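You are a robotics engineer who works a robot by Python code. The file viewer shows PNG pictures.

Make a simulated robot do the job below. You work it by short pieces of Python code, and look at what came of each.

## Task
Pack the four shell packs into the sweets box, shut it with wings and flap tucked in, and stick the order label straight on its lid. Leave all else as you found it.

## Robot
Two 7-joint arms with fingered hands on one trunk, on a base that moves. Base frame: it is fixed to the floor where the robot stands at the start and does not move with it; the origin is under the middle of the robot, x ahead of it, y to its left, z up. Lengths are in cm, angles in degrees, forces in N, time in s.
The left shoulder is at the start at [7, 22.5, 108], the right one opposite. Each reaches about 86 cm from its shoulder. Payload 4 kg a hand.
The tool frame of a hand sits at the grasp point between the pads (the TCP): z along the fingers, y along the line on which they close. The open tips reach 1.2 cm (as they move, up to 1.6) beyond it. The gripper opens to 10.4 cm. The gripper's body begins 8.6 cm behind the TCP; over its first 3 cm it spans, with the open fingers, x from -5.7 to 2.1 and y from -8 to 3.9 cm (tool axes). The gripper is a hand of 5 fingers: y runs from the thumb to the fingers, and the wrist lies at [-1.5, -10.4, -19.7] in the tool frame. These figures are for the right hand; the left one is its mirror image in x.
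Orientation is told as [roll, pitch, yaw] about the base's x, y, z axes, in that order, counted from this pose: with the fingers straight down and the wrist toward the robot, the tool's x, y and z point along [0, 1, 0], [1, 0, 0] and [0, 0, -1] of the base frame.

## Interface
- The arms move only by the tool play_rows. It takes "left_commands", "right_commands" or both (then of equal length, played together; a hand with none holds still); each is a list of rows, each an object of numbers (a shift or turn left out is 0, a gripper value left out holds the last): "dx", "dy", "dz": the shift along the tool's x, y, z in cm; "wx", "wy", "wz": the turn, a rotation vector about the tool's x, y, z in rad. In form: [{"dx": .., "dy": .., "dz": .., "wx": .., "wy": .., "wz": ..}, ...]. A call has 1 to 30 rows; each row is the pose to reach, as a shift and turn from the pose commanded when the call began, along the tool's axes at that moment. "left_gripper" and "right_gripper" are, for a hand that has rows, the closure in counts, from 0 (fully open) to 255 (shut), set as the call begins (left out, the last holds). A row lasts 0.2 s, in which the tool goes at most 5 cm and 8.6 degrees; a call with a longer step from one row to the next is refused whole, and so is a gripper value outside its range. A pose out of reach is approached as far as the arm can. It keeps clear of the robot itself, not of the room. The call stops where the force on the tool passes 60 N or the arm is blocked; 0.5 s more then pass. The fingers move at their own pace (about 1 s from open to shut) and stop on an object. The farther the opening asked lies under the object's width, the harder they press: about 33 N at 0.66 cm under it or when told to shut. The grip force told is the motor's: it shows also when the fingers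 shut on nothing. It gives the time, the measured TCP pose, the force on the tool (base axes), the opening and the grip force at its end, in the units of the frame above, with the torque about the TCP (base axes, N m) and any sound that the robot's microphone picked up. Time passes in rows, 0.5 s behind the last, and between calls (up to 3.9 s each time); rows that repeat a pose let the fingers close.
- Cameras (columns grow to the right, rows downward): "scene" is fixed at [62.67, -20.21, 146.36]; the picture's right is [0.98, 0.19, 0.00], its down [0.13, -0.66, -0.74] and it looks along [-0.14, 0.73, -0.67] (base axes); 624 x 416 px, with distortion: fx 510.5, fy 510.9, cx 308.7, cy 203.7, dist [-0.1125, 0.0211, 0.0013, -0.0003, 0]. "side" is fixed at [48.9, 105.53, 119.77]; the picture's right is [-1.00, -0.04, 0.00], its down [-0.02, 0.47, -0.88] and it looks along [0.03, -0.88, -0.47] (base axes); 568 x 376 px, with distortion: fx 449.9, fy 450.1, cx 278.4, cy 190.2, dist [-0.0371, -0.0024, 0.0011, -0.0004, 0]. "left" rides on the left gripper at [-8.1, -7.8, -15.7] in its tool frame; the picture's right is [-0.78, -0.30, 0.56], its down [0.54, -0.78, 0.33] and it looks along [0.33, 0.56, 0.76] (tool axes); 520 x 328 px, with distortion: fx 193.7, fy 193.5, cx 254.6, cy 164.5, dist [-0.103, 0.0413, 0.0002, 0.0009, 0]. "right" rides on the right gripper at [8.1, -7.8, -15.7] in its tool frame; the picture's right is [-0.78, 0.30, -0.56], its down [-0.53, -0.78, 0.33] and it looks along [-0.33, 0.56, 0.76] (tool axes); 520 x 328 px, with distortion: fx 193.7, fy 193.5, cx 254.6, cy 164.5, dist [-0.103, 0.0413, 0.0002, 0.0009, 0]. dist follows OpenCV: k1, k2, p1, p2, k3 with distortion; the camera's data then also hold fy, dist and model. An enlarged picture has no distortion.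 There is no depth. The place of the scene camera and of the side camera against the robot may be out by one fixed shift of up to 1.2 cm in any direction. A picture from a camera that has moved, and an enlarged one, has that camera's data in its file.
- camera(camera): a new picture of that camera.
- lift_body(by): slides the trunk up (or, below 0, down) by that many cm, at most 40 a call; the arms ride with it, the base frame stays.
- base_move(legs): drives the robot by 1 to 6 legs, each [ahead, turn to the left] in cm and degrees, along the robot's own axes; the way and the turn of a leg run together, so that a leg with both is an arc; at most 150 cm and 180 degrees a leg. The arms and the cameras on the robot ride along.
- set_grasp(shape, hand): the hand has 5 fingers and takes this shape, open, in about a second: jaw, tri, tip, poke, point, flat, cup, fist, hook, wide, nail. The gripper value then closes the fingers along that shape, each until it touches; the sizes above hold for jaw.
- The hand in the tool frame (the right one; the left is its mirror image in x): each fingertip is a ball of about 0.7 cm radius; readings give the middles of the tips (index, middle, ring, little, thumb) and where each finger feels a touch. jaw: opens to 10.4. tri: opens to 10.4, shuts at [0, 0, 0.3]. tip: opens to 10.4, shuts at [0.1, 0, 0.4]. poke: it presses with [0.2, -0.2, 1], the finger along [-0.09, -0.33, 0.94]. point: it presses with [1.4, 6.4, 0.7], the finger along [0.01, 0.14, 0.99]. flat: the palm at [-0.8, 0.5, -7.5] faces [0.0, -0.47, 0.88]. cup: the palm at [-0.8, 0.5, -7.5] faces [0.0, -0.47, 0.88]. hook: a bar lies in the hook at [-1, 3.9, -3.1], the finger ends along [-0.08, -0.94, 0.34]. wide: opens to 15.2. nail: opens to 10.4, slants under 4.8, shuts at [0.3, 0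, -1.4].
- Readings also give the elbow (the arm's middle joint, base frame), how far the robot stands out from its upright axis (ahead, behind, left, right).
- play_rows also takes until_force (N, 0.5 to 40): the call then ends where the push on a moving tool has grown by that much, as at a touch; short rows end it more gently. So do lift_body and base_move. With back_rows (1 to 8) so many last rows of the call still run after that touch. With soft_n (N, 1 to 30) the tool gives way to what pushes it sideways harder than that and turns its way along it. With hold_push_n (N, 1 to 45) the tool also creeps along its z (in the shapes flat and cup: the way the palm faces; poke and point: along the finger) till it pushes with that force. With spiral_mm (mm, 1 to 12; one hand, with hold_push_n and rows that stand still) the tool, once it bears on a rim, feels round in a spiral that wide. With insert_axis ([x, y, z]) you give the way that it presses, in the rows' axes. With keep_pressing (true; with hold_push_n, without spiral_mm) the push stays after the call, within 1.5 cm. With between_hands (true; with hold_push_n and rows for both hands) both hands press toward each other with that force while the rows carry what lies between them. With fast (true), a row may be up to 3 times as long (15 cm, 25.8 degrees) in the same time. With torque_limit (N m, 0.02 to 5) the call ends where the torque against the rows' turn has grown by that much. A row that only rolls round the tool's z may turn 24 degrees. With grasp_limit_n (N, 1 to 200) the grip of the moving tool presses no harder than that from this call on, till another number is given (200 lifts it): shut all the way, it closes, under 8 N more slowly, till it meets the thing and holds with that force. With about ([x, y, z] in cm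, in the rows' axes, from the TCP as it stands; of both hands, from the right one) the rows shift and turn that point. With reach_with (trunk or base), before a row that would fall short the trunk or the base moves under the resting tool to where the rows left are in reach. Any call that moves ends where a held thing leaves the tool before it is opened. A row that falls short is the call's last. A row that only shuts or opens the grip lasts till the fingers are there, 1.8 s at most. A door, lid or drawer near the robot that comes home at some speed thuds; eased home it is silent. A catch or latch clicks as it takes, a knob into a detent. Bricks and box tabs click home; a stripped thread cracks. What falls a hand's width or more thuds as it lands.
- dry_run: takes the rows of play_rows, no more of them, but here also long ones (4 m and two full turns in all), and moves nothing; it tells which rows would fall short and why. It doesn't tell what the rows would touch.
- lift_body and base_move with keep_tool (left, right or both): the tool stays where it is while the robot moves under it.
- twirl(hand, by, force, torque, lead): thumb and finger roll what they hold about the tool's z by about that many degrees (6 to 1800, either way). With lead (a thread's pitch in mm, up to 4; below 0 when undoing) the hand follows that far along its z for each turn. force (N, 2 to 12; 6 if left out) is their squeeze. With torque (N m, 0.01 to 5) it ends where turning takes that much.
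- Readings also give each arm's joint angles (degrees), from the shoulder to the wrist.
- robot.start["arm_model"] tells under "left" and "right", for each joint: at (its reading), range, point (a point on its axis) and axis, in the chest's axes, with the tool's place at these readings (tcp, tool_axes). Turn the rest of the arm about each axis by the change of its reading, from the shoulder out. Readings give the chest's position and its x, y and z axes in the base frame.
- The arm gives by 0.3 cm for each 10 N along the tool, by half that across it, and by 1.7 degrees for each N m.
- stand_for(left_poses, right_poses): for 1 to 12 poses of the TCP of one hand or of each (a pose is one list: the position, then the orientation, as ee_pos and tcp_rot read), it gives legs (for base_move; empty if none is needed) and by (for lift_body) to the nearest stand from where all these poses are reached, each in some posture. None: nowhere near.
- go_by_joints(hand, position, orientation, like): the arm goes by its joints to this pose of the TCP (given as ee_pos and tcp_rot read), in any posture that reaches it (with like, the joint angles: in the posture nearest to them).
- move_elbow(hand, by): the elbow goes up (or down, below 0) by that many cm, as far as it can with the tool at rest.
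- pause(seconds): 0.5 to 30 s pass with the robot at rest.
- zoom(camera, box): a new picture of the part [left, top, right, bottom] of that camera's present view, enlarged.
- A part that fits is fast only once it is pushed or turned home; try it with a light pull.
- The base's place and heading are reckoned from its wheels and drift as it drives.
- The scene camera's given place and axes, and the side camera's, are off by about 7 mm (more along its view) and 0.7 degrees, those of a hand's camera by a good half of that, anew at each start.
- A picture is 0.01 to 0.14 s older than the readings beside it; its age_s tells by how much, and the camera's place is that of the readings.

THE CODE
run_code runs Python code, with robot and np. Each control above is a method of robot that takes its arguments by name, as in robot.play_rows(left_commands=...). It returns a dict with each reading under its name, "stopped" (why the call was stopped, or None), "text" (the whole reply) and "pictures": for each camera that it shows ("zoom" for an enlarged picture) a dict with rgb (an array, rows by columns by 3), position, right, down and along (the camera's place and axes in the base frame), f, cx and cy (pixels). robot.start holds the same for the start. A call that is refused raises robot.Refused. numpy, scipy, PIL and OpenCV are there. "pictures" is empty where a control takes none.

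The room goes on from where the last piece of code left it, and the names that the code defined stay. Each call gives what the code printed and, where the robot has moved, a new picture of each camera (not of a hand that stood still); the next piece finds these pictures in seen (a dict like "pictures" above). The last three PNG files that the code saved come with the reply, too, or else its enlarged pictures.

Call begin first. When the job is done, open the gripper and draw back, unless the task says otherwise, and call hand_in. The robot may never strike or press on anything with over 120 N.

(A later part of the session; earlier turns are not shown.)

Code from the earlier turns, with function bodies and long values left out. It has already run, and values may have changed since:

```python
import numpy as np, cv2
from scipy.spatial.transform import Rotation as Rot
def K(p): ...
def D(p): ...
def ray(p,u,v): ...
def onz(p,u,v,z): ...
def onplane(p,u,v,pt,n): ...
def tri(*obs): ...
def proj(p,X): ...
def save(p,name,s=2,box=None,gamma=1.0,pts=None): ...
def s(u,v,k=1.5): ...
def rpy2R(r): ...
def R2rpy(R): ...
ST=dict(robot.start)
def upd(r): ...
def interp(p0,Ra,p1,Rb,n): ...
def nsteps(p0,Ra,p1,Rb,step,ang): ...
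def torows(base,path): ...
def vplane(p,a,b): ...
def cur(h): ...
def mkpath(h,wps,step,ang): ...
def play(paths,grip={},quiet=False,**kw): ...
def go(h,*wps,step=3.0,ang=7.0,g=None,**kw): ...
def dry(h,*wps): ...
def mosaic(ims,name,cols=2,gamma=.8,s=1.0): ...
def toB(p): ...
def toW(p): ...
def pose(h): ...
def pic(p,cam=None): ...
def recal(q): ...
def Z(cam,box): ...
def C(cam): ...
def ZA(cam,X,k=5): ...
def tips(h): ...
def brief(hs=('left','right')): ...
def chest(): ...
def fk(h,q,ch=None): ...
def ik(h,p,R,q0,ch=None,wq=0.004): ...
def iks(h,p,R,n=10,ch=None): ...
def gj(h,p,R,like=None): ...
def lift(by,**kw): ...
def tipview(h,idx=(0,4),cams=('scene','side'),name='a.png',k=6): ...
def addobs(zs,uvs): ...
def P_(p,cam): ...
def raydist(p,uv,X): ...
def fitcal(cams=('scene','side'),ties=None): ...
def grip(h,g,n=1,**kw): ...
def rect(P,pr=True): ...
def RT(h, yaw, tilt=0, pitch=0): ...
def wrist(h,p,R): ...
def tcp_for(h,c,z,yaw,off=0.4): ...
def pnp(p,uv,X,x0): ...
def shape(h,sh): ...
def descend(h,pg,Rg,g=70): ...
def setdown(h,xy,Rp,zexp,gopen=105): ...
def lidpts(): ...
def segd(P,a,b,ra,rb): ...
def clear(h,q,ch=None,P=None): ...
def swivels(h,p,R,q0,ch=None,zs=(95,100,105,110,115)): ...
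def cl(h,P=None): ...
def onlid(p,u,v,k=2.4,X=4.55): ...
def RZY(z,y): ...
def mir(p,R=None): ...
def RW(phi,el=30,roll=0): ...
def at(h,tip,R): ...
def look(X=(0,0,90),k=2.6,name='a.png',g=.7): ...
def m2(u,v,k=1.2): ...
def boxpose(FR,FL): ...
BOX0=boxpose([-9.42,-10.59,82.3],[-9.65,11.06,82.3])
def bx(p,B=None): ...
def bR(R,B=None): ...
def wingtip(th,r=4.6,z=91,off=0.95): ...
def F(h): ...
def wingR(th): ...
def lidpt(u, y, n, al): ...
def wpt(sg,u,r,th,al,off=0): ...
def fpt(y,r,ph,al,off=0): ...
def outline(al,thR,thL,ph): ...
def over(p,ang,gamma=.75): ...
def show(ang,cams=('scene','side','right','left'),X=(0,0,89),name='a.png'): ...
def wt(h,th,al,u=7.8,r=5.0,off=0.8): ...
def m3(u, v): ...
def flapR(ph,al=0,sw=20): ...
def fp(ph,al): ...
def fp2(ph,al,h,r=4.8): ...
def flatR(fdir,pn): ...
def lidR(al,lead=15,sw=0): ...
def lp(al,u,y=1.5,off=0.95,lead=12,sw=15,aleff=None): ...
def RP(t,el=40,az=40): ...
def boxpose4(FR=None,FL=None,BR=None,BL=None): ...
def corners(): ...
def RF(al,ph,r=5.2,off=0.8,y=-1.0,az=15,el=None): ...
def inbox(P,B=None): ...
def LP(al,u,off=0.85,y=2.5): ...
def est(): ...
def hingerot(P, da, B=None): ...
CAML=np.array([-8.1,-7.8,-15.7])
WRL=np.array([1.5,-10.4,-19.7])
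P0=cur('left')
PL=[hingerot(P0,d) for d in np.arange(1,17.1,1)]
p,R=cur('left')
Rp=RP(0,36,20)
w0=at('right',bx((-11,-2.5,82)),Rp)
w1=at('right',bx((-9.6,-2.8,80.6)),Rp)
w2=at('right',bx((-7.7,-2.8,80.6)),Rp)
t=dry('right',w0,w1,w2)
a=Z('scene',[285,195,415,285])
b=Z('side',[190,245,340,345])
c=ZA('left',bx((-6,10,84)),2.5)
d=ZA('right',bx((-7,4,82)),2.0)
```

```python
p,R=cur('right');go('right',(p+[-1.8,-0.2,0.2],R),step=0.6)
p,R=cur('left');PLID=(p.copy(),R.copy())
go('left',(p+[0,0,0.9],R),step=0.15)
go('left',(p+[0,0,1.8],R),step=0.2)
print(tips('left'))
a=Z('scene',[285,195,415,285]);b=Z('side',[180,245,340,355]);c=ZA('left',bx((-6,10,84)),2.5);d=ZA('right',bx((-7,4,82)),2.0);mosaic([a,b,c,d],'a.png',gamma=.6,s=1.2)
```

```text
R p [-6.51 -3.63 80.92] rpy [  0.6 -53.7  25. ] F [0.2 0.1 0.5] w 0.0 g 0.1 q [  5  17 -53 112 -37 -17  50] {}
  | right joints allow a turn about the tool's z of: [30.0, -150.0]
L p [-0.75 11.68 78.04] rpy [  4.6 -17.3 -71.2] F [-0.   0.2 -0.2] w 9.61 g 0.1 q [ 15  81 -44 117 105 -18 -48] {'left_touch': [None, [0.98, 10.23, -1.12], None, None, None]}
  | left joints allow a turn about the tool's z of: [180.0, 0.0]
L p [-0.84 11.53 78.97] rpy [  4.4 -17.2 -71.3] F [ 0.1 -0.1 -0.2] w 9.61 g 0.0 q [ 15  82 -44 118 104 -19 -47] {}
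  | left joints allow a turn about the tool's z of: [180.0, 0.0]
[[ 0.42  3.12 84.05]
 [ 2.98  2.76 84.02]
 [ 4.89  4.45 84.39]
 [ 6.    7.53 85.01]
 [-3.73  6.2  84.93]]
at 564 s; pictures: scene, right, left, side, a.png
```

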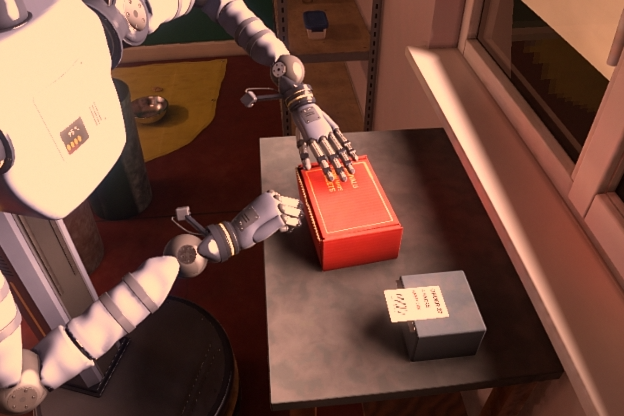

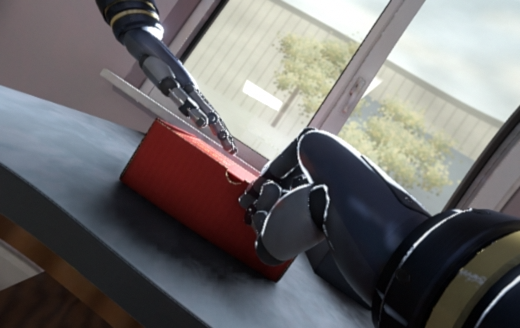

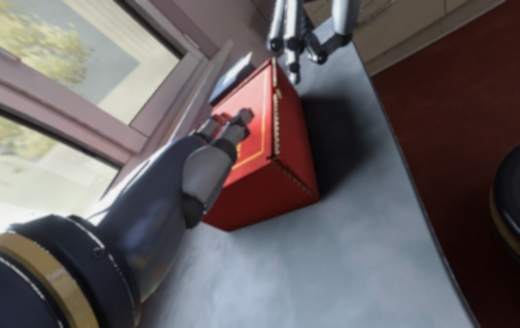

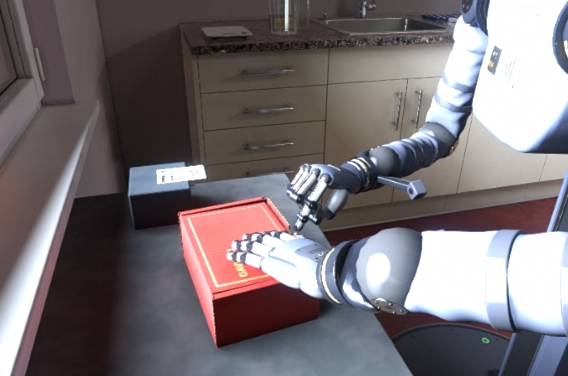

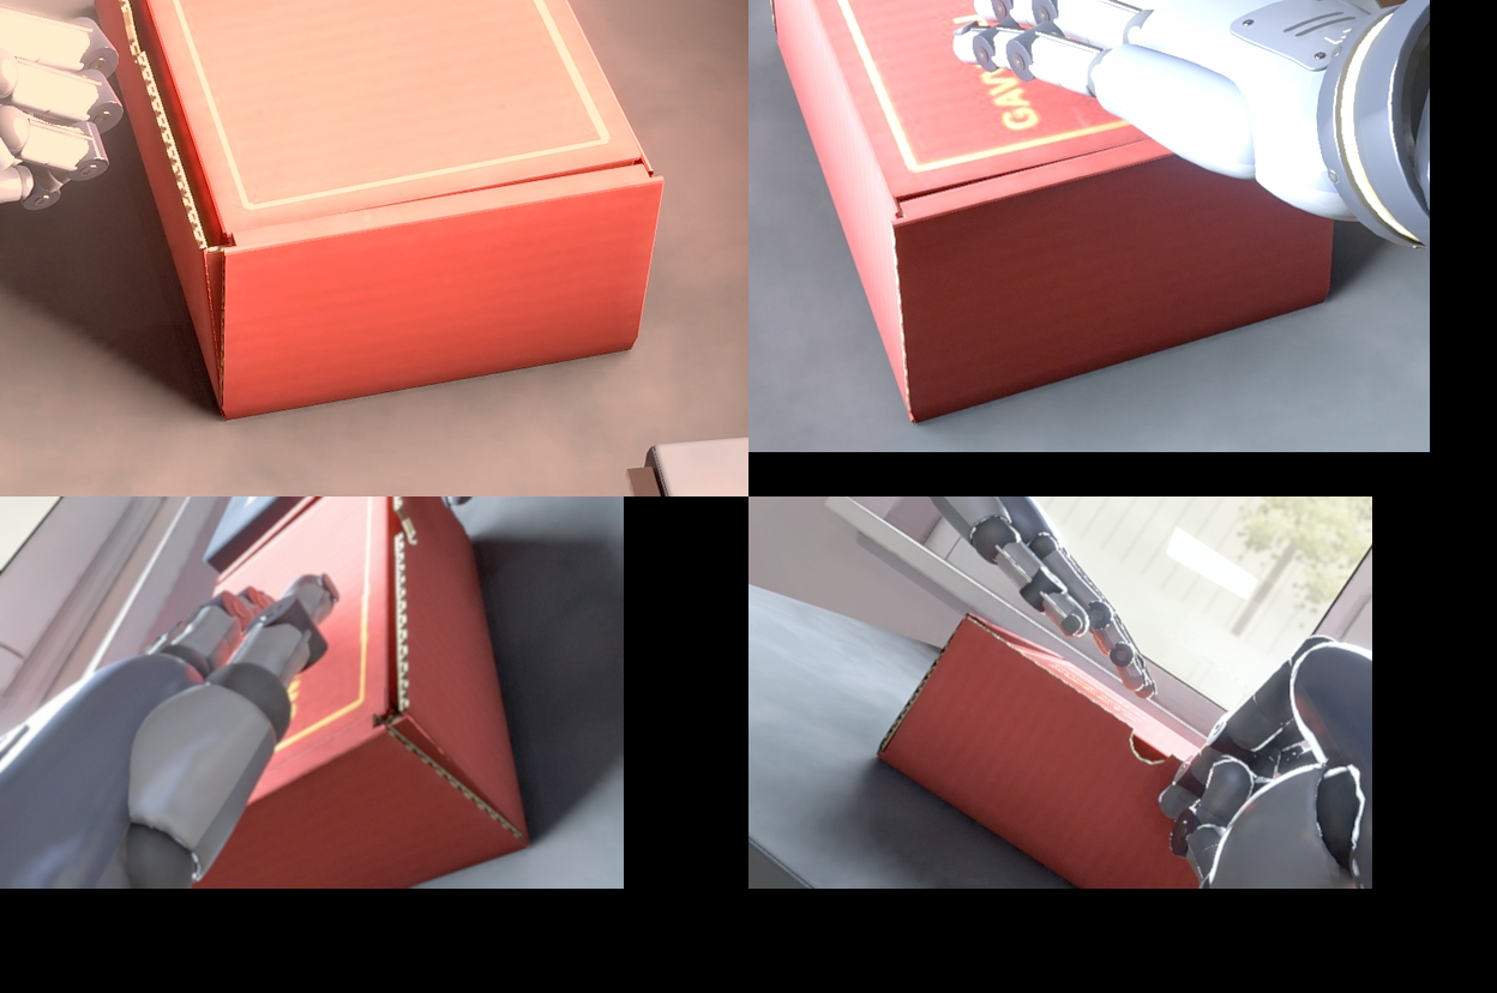

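```python
FR=onz(a,*m2(226,419),74.0);BR=onz(a,*m2(633,349),74.0);BL=onz(b,*m2(914,422),74.0);FL=onz(b,*m2(1326,300),74.0)
BOX=boxpose4(FR=FR,BR=BR,BL=BL,FL=FL)
FT=np.array(ST['left_fingertips']);print(FT)
def LB(y,z,off,al=12,lead=14,sw=45,B=None):
    global BOX
    old=BOX
    if B is not None: BOX=B
    R=lidR(al,lead,sw);n=bx([1,0,0])-bx([0,0,0]);T=FT@R.T;d=T@n;i=int(np.argmin(d[:4]))
    p=bx([7.33+off,y,z])-T[1]+n*(d[1]-d[i]);LB.info=np.array([inbox(t+p) for t in T]).round(1).tolist();BOX=old;return p,R
for al,lead,sw in ((0,14,45),(12,14,45),(20,14,45),(10,10,30),(10,20,60)):
    p,R=LB(2.5,80.3,0.85,al,lead,sw);print((al,lead,sw),R2rpy(R).round(0),LB.info,'cam',(p+R@CAML).round(1),'wr',(p+R@WRL).round(1))
    print(dry('left',(cur('left')[0]+[0,0,5],cur('left')[1]),(p+[2,0,8],R),(p,R),LB(2.5,80.3,0.85,al,lead,sw,B=BOX0)).split('\nleft fingertips')[0])
```

```text
box [3.48 0.72] 7.7 res [[-0.04, 0.14], [-0.1, -0.08], [0.06, 0.04], [0.08, -0.1]]
[[-1.32  9.5  -2.49]
 [ 0.96 10.6  -1.94]
 [ 3.35  9.76 -2.4 ]
 [ 5.49  7.5  -3.59]
 [-4.09  5.7  -4.8 ]]
(0, 14, 45) [-76.  43. -63.] [[8.4, 1.7, 82.8], [8.2, 2.5, 80.3], [8.4, 4.8, 79.3], [9.0, 8.1, 79.5], [9.8, 2.8, 87.7]] cam [ 18.9  14.  101.7] wr [20.8 23.6 97.4]
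every row is in reach
(12, 14, 45) [-62.  38. -53.] [[8.2, 1.7, 82.8], [8.4, 2.5, 80.3], [8.9, 4.8, 79.3], [9.4, 8.1, 79.7], [8.4, 2.8, 87.9]] cam [ 14.5  13.4 103.1] wr [17.3 23.1 99.5]
every row is in reach
(20, 14, 45) [-53.  34. -48.] [[8.2, 1.7, 82.7], [8.8, 2.5, 80.3], [9.4, 4.8, 79.4], [9.8, 8.1, 79.8], [7.7, 2.8, 87.8]] cam [ 11.7  13.  103.4] wr [ 14.9  22.8 100.5]
every row is in reach
(10, 10, 30) [-70.  24. -57.] [[8.2, 2.4, 82.9], [8.5, 2.5, 80.3], [8.9, 4.5, 78.8], [9.4, 7.8, 78.2], [8.4, 4.8, 87.5]] cam [ 13.5  19.1 100. ] wr [16.5 27.6 94.2]
every row is in reach
(10, 20, 60) [-59.  55. -52.] [[8.2, 1.1, 82.5], [8.2, 2.5, 80.3], [8.6, 5.0, 79.9], [9.3, 8.1, 81.1], [9.1, 0.8, 87.6]] cam [ 17.9   7.5 103.9] wr [ 20.5  17.8 102.4]
every row is in reach
at 564 s; pictures: scene, side
```

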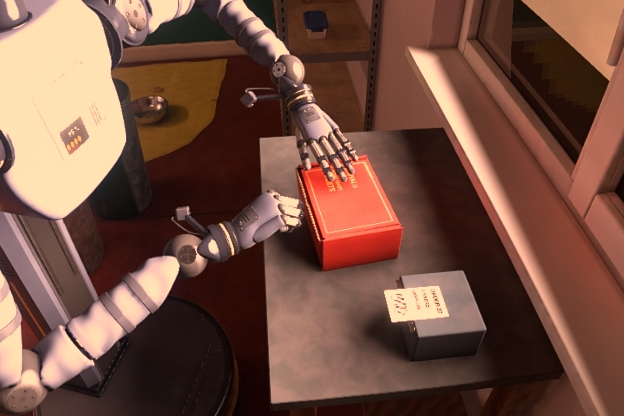

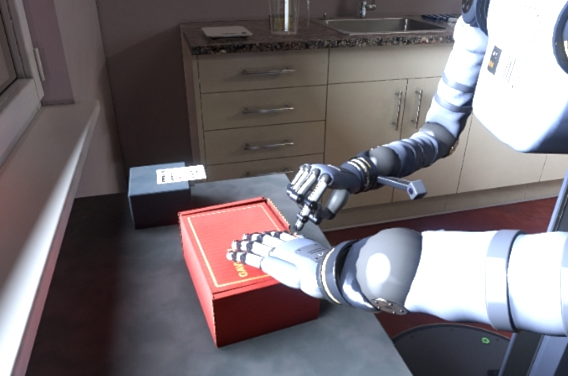

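```python
o=(10,20,60)
pL,RL=LB(3.0,79.6,0.85,*o);print(LB.info)
p,R=cur('left')
wps=[(p+[0,0,5],R),(pL+[2,0,8],RL),LB(3.0,79.6,2.2,*o)]
t=dry('left',*wps);print(t)
if t.startswith('every'):
    go('left',*wps,step=2.0,ang=6)
    go('left',LB(3.0,79.6,1.0,*o),step=0.3,until_force=3)
Rp=RP(0,36,22)
w1=at('right',bx((-9.6,2.4,81.2)),Rp)
t=dry('right',w1,at('right',bx((-8.2,2.4,81.2),BOX0),bR(bR(Rp,((0,0),-BOX[1])),BOX0)));print(t)
if t.startswith('every'): go('right',w1,step=1.0,until_force=3)
print(np.array([inbox(t) for t in tips('left')]).round(1),inbox(tips('right')[0]))
```

```text
[[8.2, 1.6, 81.8], [8.2, 3.0, 79.6], [8.6, 5.5, 79.2], [9.3, 8.6, 80.4], [9.1, 1.3, 86.9]]
every row is in reach
left fingertips at the last pose, as now bent (base frame): [[61.6, 57.4, 81.2], [60.9, 58.6, 79.2], [60.3, 61.0, 78.9], [59.7, 64.1, 80.1], [62.5, 57.2, 86.5]]
L p [ 7.08  8.29 87.73] rpy [-59.2  55.9 -52.7] F [ 0.8 -1.3  0.2] w 9.61 g 0.1 q [  70   38  -65   48  110 -108   22] {}
  | left joints allow a turn about the tool's z of: [50.0, -60.0]
L p [ 5.79  8.4  88.32] rpy [-58.9  55.1 -51.5] F [-0.4 -0.2  0.3] w 9.61 g 0.0 q [  68   42  -64   56  111 -106   26] {}
  | left joints allow a turn about the tool's z of: [60.0, -60.0]
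every row is in reach
right fingertips at the last pose, as now bent (base frame): [[39.6, 49.9, 81.1], [36.9, 46.3, 83.7], [37.3, 44.5, 83.9], [37.6, 43.2, 84.1], [36.4, 47.8, 83.4]]
R p [-6.45  1.47 81.2 ] rpy [  0.3 -53.5  28.9] F [0.3 0.  0.4] w 0.0 g 0.0 q [  9  13 -59 110 -36 -19  50] {}
  | right joints allow a turn about the tool's z of: [30.0, -150.0]
[[ 8.4  1.7 81.9]
 [ 8.4  3.1 79.7]
 [ 8.8  5.6 79.4]
 [ 9.4  8.7 80.5]
 [ 9.2  1.4 87. ]] [-9.6   2.41 81.09]
at 573 s; pictures: scene, right, left, side
```

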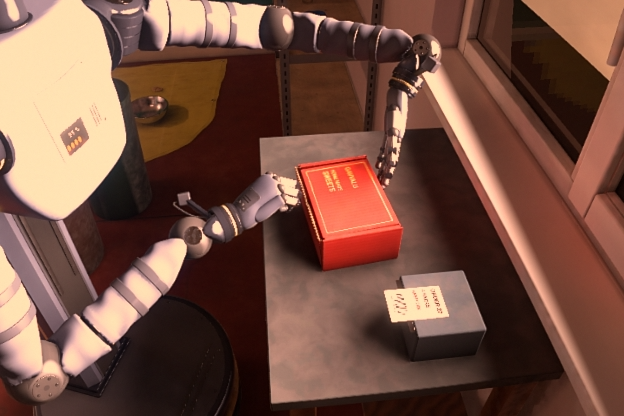

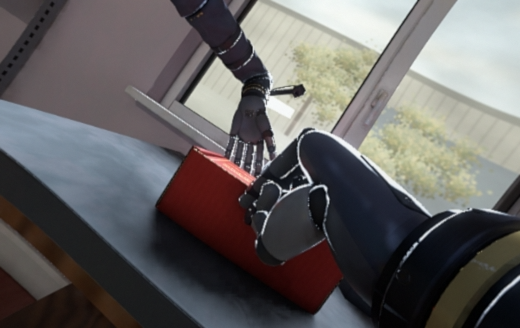

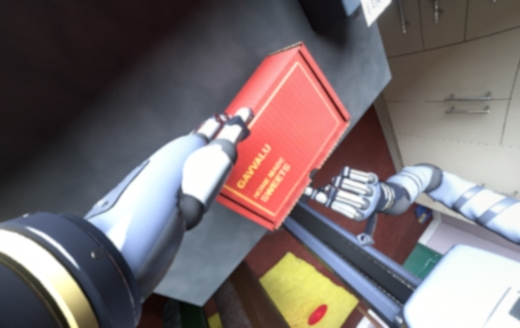

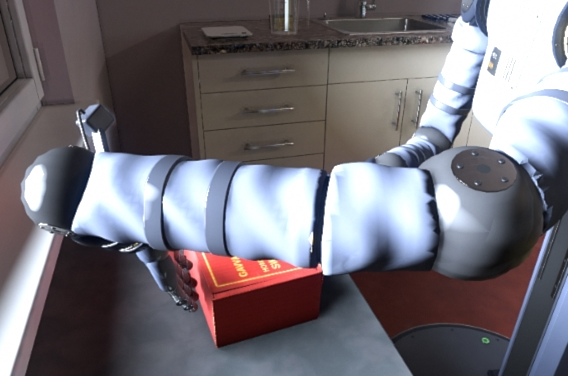

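```python
nX=bx([1,0,0])-bx([0,0,0])
p,R=cur('left');go('left',(p-nX*0.5,R),step=0.15,until_force=4)
p,R=cur('right');go('right',(p+nX*2.0,R),step=0.1,until_force=8);brief(['left'])
def gap(): 
    return (np.mean([t@nX for t in tips('left')[:2]])-tips('right')[0]@nX).round(2)
print('gap',gap())
a=Z('scene',[285,195,415,285]);c=ZA('left',bx((-7,3,82)),2.2);mosaic([a,c],'a.png',gamma=.6,s=1.2)
```

```text
L p [ 5.3   8.37 88.35] rpy [-58.9  55.1 -51.3] F [0.7 0.2 0.3] w 9.61 g 0.0 q [  68   43  -64   58  112 -105   28] {}
  | left joints allow a turn about the tool's z of: [60.0, -70.0]
R p [-4.56  1.77 81.04] rpy [  0.6 -53.5  28.8] F [-3.1 -0.3 -0.7] w 0.0 g 0.0 q [ 11  12 -59 107 -35 -18  50] {'right_touch': [[-0.31, 0.18, 0.94], None, None, None, None]}
  | right joints allow a turn about the tool's z of: [30.0, -150.0]
L p [ 5.26  8.48 88.35] rpy [-58.5  55.  -50.8] F [3.4 0.1 1. ] w 0.01 g 0.0 q [  68   43  -64   58  112 -105   28] {'left_touch': [[-1.17, 9.62, -2.18], [1.02, 10.48, -1.63], None, None, None]}
  | right joints allow a turn about the tool's z of: [30.0, -150.0]
gap 16.03
at 578 s; pictures: scene, right, left, side, a.png
```

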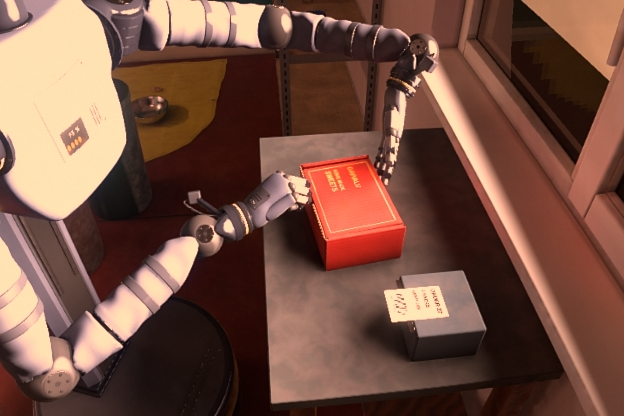

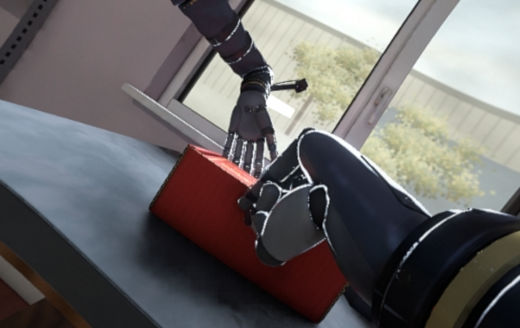

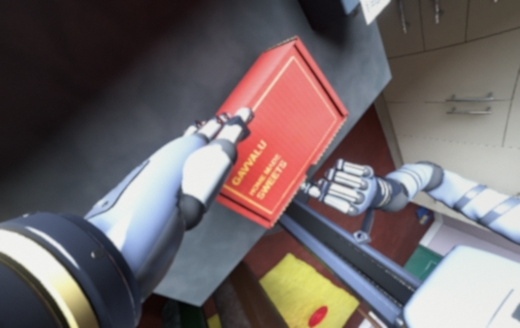

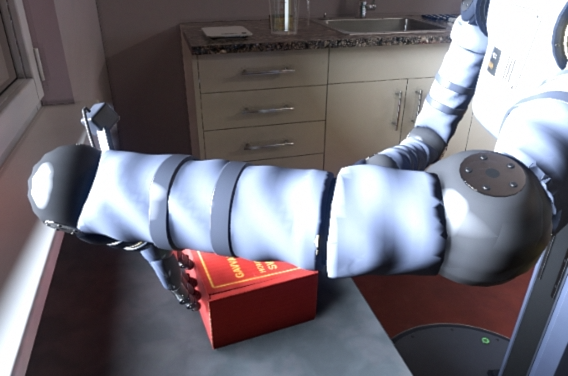

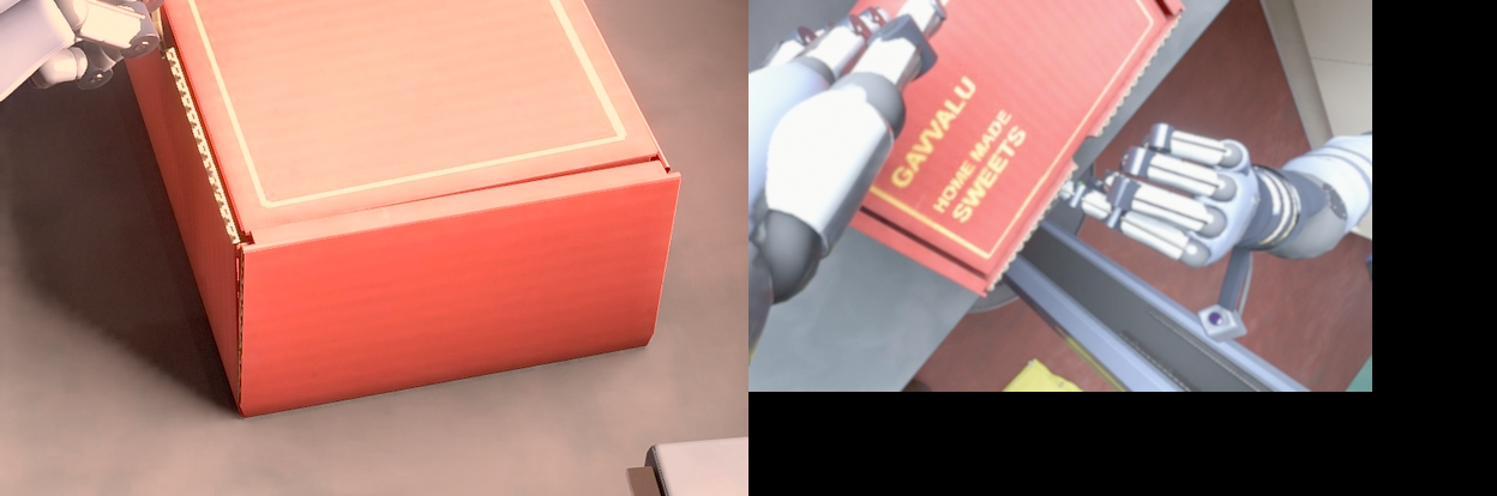

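```python
p,R=cur('right');go('right',(p+nX*0.7,R),step=0.07,until_force=4);brief(['left'])
print('gap',gap())
a=Z('scene',[285,195,415,285]);c=ZA('left',bx((-7,3,82)),2.2);b=Z('side',[180,245,340,355]);mosaic([a,c,b],'a.png',gamma=.6,s=1.2)
```

```text
R p [-4.31  1.75 81.08] rpy [  0.5 -53.4  28.8] F [-5.9 -0.9 -1.6] w 0.0 g 0.1 q [ 12  11 -59 106 -35 -18  49] {'right_touch': [[-0.22, 0.44, 1.03], None, None, None, None]}
STOPPED stopped in row 9 (right hand): the force on the tool changed by as much as was asked; the commanded pose now lies on the row's line, as far along as the tool got
  | right joints allow a turn about the tool's z of: [30.0, -150.0]
  | stopped in row 9 (right hand): the force on the tool changed by as much as was asked; the commanded pose now lies on the row's line, as far along as the tool got
L p [ 5.75  8.51 88.29] rpy [-56.7  54.4 -48.6] F [ 5.   0.4 -0.6] w 9.61 g 0.0 q [  68   44  -64   58  111 -104   28] {'left_touch': [[-1.17, 9.27, -1.88], [1.02, 10.41, -1.43], None, None, None]}
STOPPED stopped in row 9 (right hand): the force on the tool changed by as much as was asked; the commanded pose now lies on the row's line, as far along as the tool got
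  | right joints allow a turn about the tool's z of: [30.0, -150.0]
  | stopped in row 9 (right hand): the force on the tool changed by as much as was asked; the commanded pose now lies on the row's line, as far along as the tool got
gap 15.81
at 581 s; pictures: scene, left, side, a.png
```

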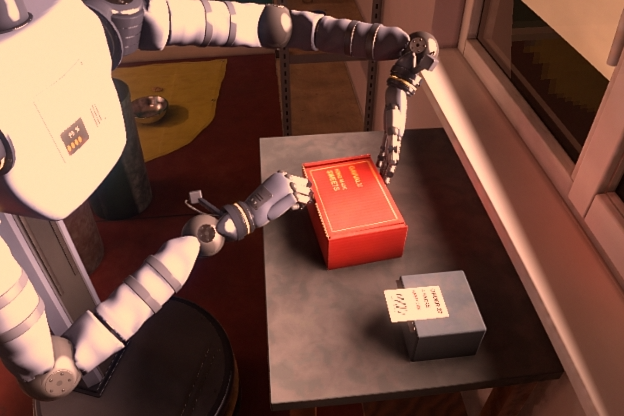

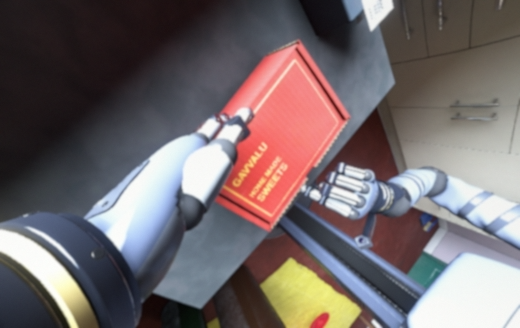

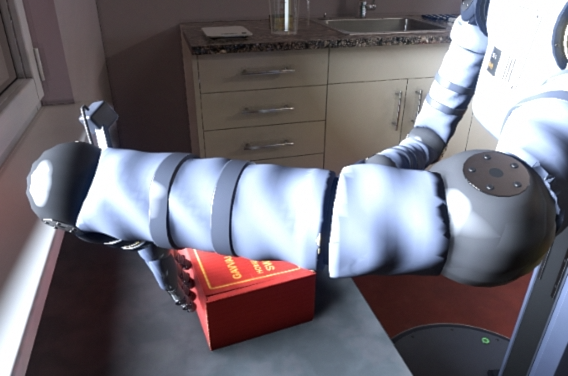

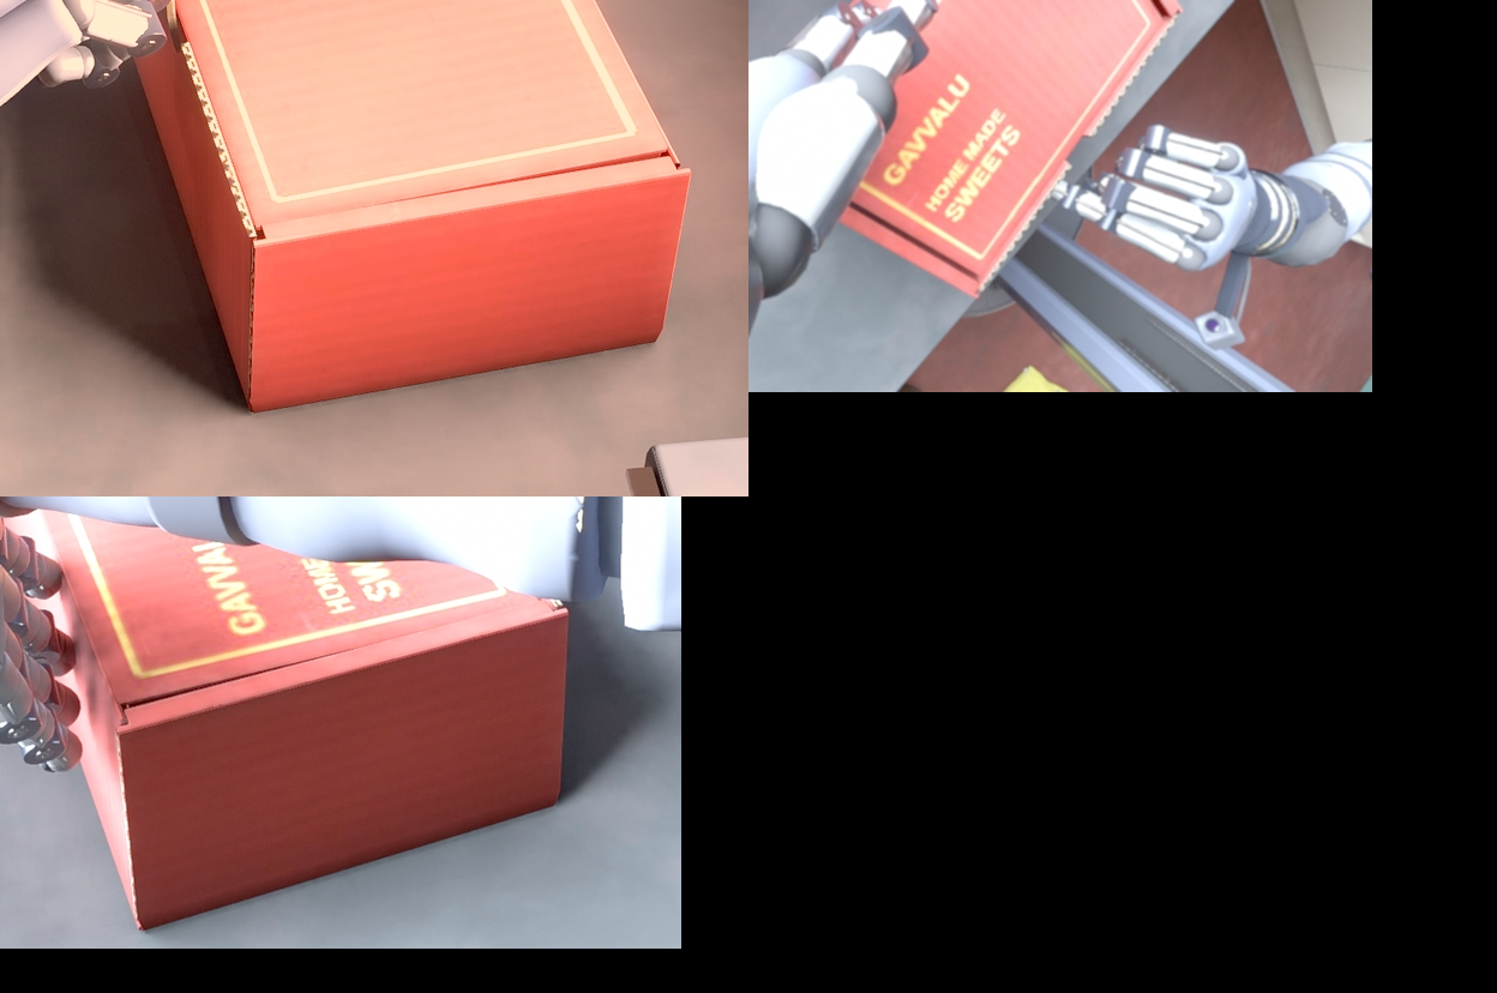

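```python
FR=onz(a,*m2(253,411),74.0);BR=onz(a,*m2(657,341),74.0)
def m3(u,v):
    u,v=s(u,v,1.2);return u,v-414
BL=onz(b,*m3(141,929),74.0);FL=onz(b,*m3(556,803),74.0)
BOX=boxpose4(FR=FR,BR=BR,BL=BL,FL=FL);print(BOX0)
def carry(P,B1,B2):
    Q=Rot.from_euler('z',B2[1]-B1[1],degrees=True).as_matrix()
    return (Q@(P[0]-np.r_[B1[0],0])+np.r_[B2[0],0],Q@P[1])
BT=(np.array([-2.2,0.3]),0.4)
fs=np.linspace(0,1,23)[1:]
Bs=[(BOX[0]*(1-f)+BT[0]*f,BOX[1]*(1-f)+BT[1]*f) for f in fs]
L0,R0_=cur('left'),cur('right')
PL=[carry(L0,BOX,B) for B in Bs];PR=[carry(R0_,BOX,B) for B in Bs]
tl=dry('left',PL[10],PL[-1]);tr=dry('right',PR[10],PR[-1]);print(tl,tr)
if tl.startswith('every') and tr.startswith('every'):
    r=play({'left':PL,'right':PR},until_force=10)
a=Z('scene',[255,195,395,290]);b=Z('side',[200,245,360,355]);mosaic([a,b],'a.png',gamma=.6,s=1.2)
```

```text
box [4.34 0.94] 8.1 res [[-0.02, 0.22], [-0.1, -0.15], [0.04, 0.06], [0.09, -0.13]]
(array([-2.39,  0.31]), np.float64(0.6086620583979396))
every row is in reach
left fingertips at the last pose, as now bent (base frame): [[54.9, 53.9, 82.0], [54.5, 55.2, 79.8], [54.2, 57.5, 79.6], [53.9, 60.8, 80.7], [55.7, 53.7, 87.2]] every row is in reach
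right fingertips at the last pose, as now bent (base frame): [[39.8, 49.9, 81.1], [37.0, 46.3, 83.6], [37.4, 44.6, 83.8], [37.7, 43.2, 84.0], [36.5, 47.8, 83.4]]
L p [ 0.11  7.51 88.3 ] rpy [-57.3  54.5 -57. ] F [1.3 0.5 0.8] w 0.01 g 0.1 q [  64   48  -63   73  112 -103   31] {'left_touch': [[-1.21, 9.51, -2.01], [0.93, 10.51, -1.42], None, None, None]}
R p [-10.64   2.41  81.08] rpy [  0.3 -53.3  21.3] F [-1.8 -0.3 -0.4] w 0.0 g 0.0 q [ -7   7 -55 115 -50 -21  46] {'right_touch': [[-0.28, 0.19, 1.01], None, None, None, None]}
  | left joints allow a turn about the tool's z of: [70.0, -90.0]
  | right joints allow a turn about the tool's z of: [10.0, -140.0]
at 586 s; pictures: scene, right, left, side, a.png
```

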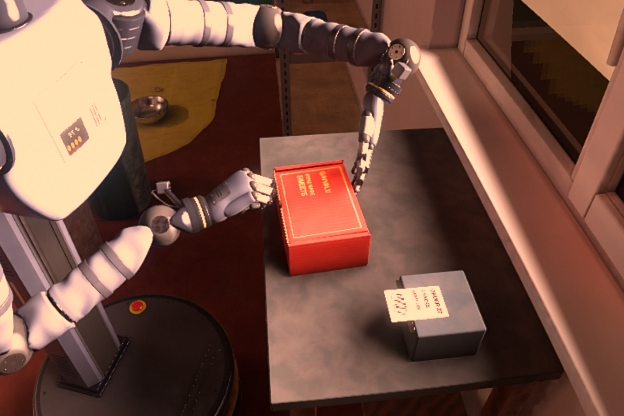

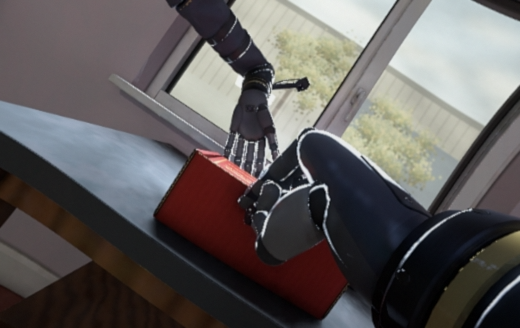

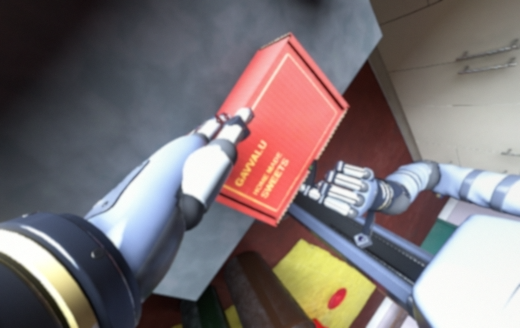

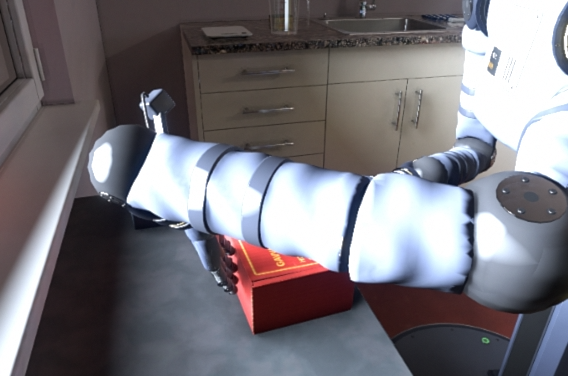

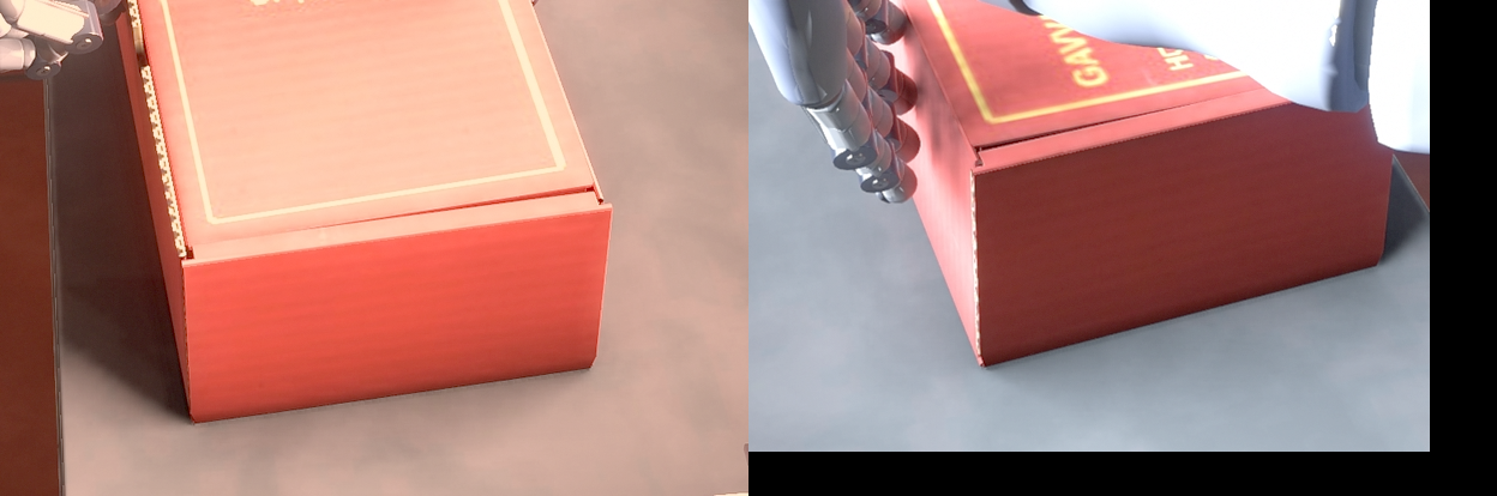

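```python
FR=onz(a,*m2(193,422),74.0);BR=onz(a,*m2(592,368),74.0);BL=onz(b,*m2(982,366),74.0);FL=onz(b,*m2(1379,265),74.0)
BOX=boxpose4(FR=FR,BR=BR,BL=BL,FL=FL);print(BOX0)
```

```text
box [-2.11 -0.13] 5.1 res [[-0.04, 0.14], [-0.11, -0.07], [0.08, 0.05], [0.07, -0.13]]
(array([-2.39,  0.31]), np.float64(0.6086620583979396))
at 586 s; pictures: none, as the robot has not moved
```

```python
nX=bx([1,0,0])-bx([0,0,0])
BT=(np.array([-2.2,0.3]),-0.3)
fs=np.linspace(0,1,11)[1:]
Bs=[(BOX[0]*(1-f)+BT[0]*f,BOX[1]*(1-f)+BT[1]*f) for f in fs]
L0,R0_=cur('left'),cur('right');R0_=(R0_[0]+nX*0.3,R0_[1])
PL=[L0,L0]+[carry(L0,BOX,B) for B in Bs];PR=[R0_,R0_]+[carry(R0_,BOX,B) for B in Bs]
tl=dry('left',PL[-1]);tr=dry('right',PR[-1]);print(tl[:30],tr[:30])
if tl.startswith('every') and tr.startswith('every'):
    r=play({'left':PL,'right':PR},until_force=10)
    L1,R1=cur('left'),cur('right')
    r=play({'left':mkpath('left',[(L1[0]+[1.5,0,0],L1[1])],0.25,5),'right':mkpath('right',[(R1[0]+[-1.5,0,0],R1[1])],0.25,5)})
a=Z('scene',[255,195,395,290]);b=Z('side',[200,245,360,355]);mosaic([a,b],'a.png',gamma=.6,s=1.2)
```

```text
every row is in reach
left fin every row is in reach
right fi
L p [ 0.78  7.75 88.34] rpy [-56.5  54.2 -61.4] F [ 3.6 -0.  -0.4] w 0.01 g 0.2 q [  66   44  -64   69  111 -107   26] {'left_touch': [[-1.17, 9.49, -1.94], [1.05, 10.54, -1.35], None, None, None]}
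R p [-10.18   3.57  81.25] rpy [  1.1 -53.4  15.3] F [-4.7 -0.5  0.8] w 0.0 g 0.1 q [-14  -1 -53 112 -62 -20  49] {'right_touch': [[-0.26, 0.05, 0.96], None, None, None, None]}
  | left joints allow a turn about the tool's z of: [60.0, -90.0]
  | right joints allow a turn about the tool's z of: [0.0, -140.0]
L p [ 2.13  7.66 88.35] rpy [-57.2  54.6 -62.4] F [0.2 0.2 0.7] w 0.01 g 0.2 q [  67   42  -64   64  110 -109   24] {}
R p [-11.71   3.49  81.14] rpy [  1.  -53.5  15.4] F [0.3 0.2 0.1] w 0.0 g 0.1 q [-17   0 -53 113 -64 -19  49] {}
  | left joints allow a turn about the tool's z of: [60.0, -80.0]
  | right joints allow a turn about the tool's z of: [0.0, -140.0]
at 590 s; pictures: scene, right, left, side, a.png
```

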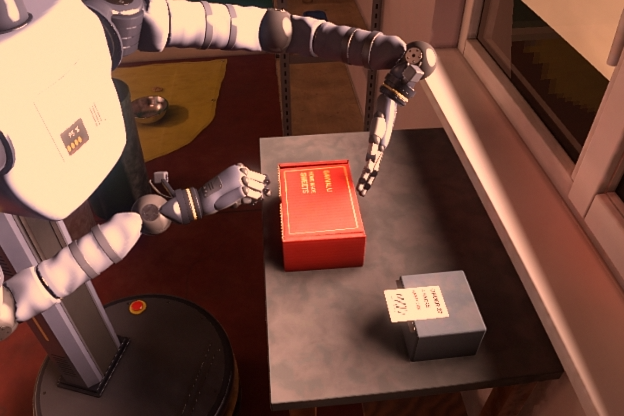

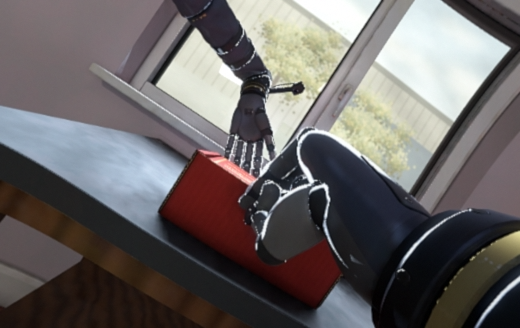

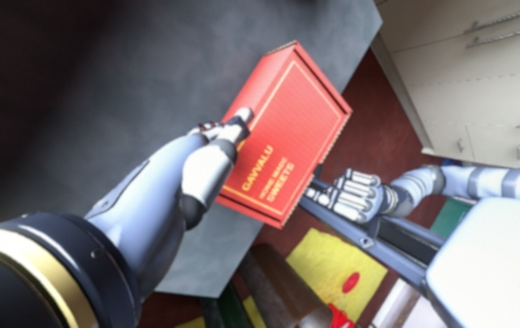

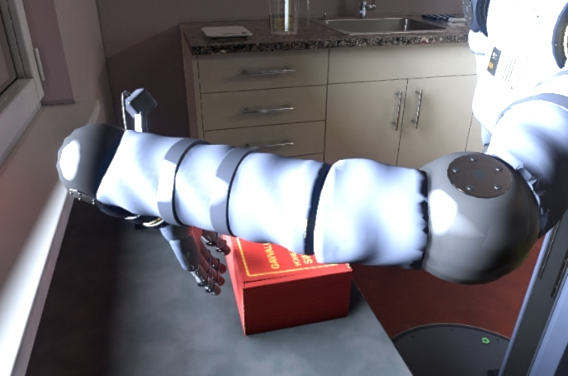

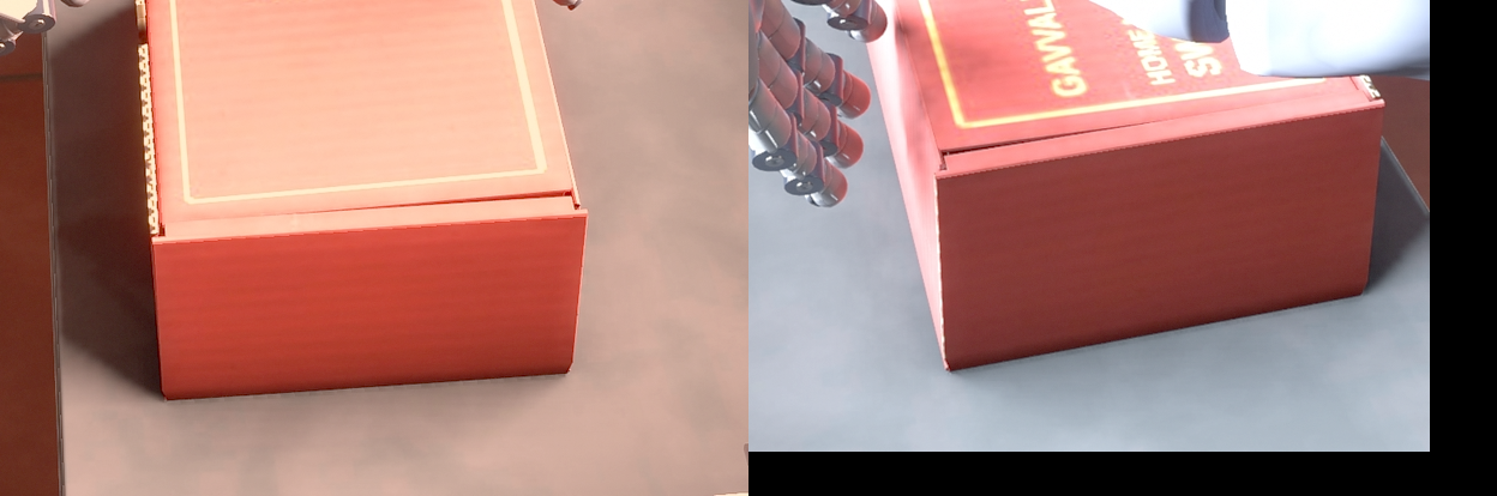

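```python
FR=onz(a,*m2(165,400),74.0);BR=onz(a,*m2(570,373),74.0);BL=onz(b,*m2(947,371),74.0);FL=onz(b,*m2(1363,293),74.0)
BOX=boxpose4(FR=FR,BR=BR,BL=BL,FL=FL)
p,R=cur('left')
wl=[(p+[0.5,0,8],R),(np.array([-8,24,100.]),LP(75,8)[1])]
t=dry('left',*wl);print(t)
if t.startswith('every'): go('left',*wl,step=2.5)
p,R=cur('right')
wr=[(p+[-0.7,-3,2],R),(np.array([-11.5,-14,92.]),R)]
t=dry('right',*wr);print(t)
if t.startswith('every'): go('right',*wr,step=2.5)
a=ZA('scene',(11,-25,81),5);b=ZA('side',(11,-25,81),6);c=ZA('scene',(-2,0,82),3.5);d=ZA('right',(10,-25,81),3)
mosaic([a,b,c,d],'a.png',gamma=1.0,s=1.3)
```

```text
box [-2.    0.37] -0.0 res [[-0.09, 0.12], [-0.11, -0.11], [0.09, 0.08], [0.1, -0.09]]
every row is in reach
left fingertips at the last pose, as now bent (base frame): [[40.0, 63.7, 104.1], [42.7, 63.7, 104.3], [44.0, 65.5, 104.1], [44.8, 68.9, 104.3], [35.8, 65.8, 106.7]]
L p [ -7.86  23.93 100.05] rpy [-10.5 -13.6 -72.8] F [-0.2 -0.1  0.2] w 0.01 g 0.2 q [ 77 110 -71 117 142 -67 -52] {}
  | left joints allow a turn about the tool's z of: [90.0, -230.0]
every row is in reach
right fingertips at the last pose, as now bent (base frame): [[43.5, 34.0, 91.8], [40.6, 30.7, 94.5], [40.8, 29.0, 94.7], [41.0, 27.6, 94.9], [40.3, 32.3, 94.2]]
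R p [-11.45 -13.96  92.11] rpy [  1.  -53.5  15.4] F [-0.3 -1.   0.1] w 0.0 g 0.0 q [  4  32 -45 141 -22 -38  44] {}
  | right joints allow a turn about the tool's z of: [20.0, -130.0]
at 596 s; pictures: scene, right, left, side, a.png
```

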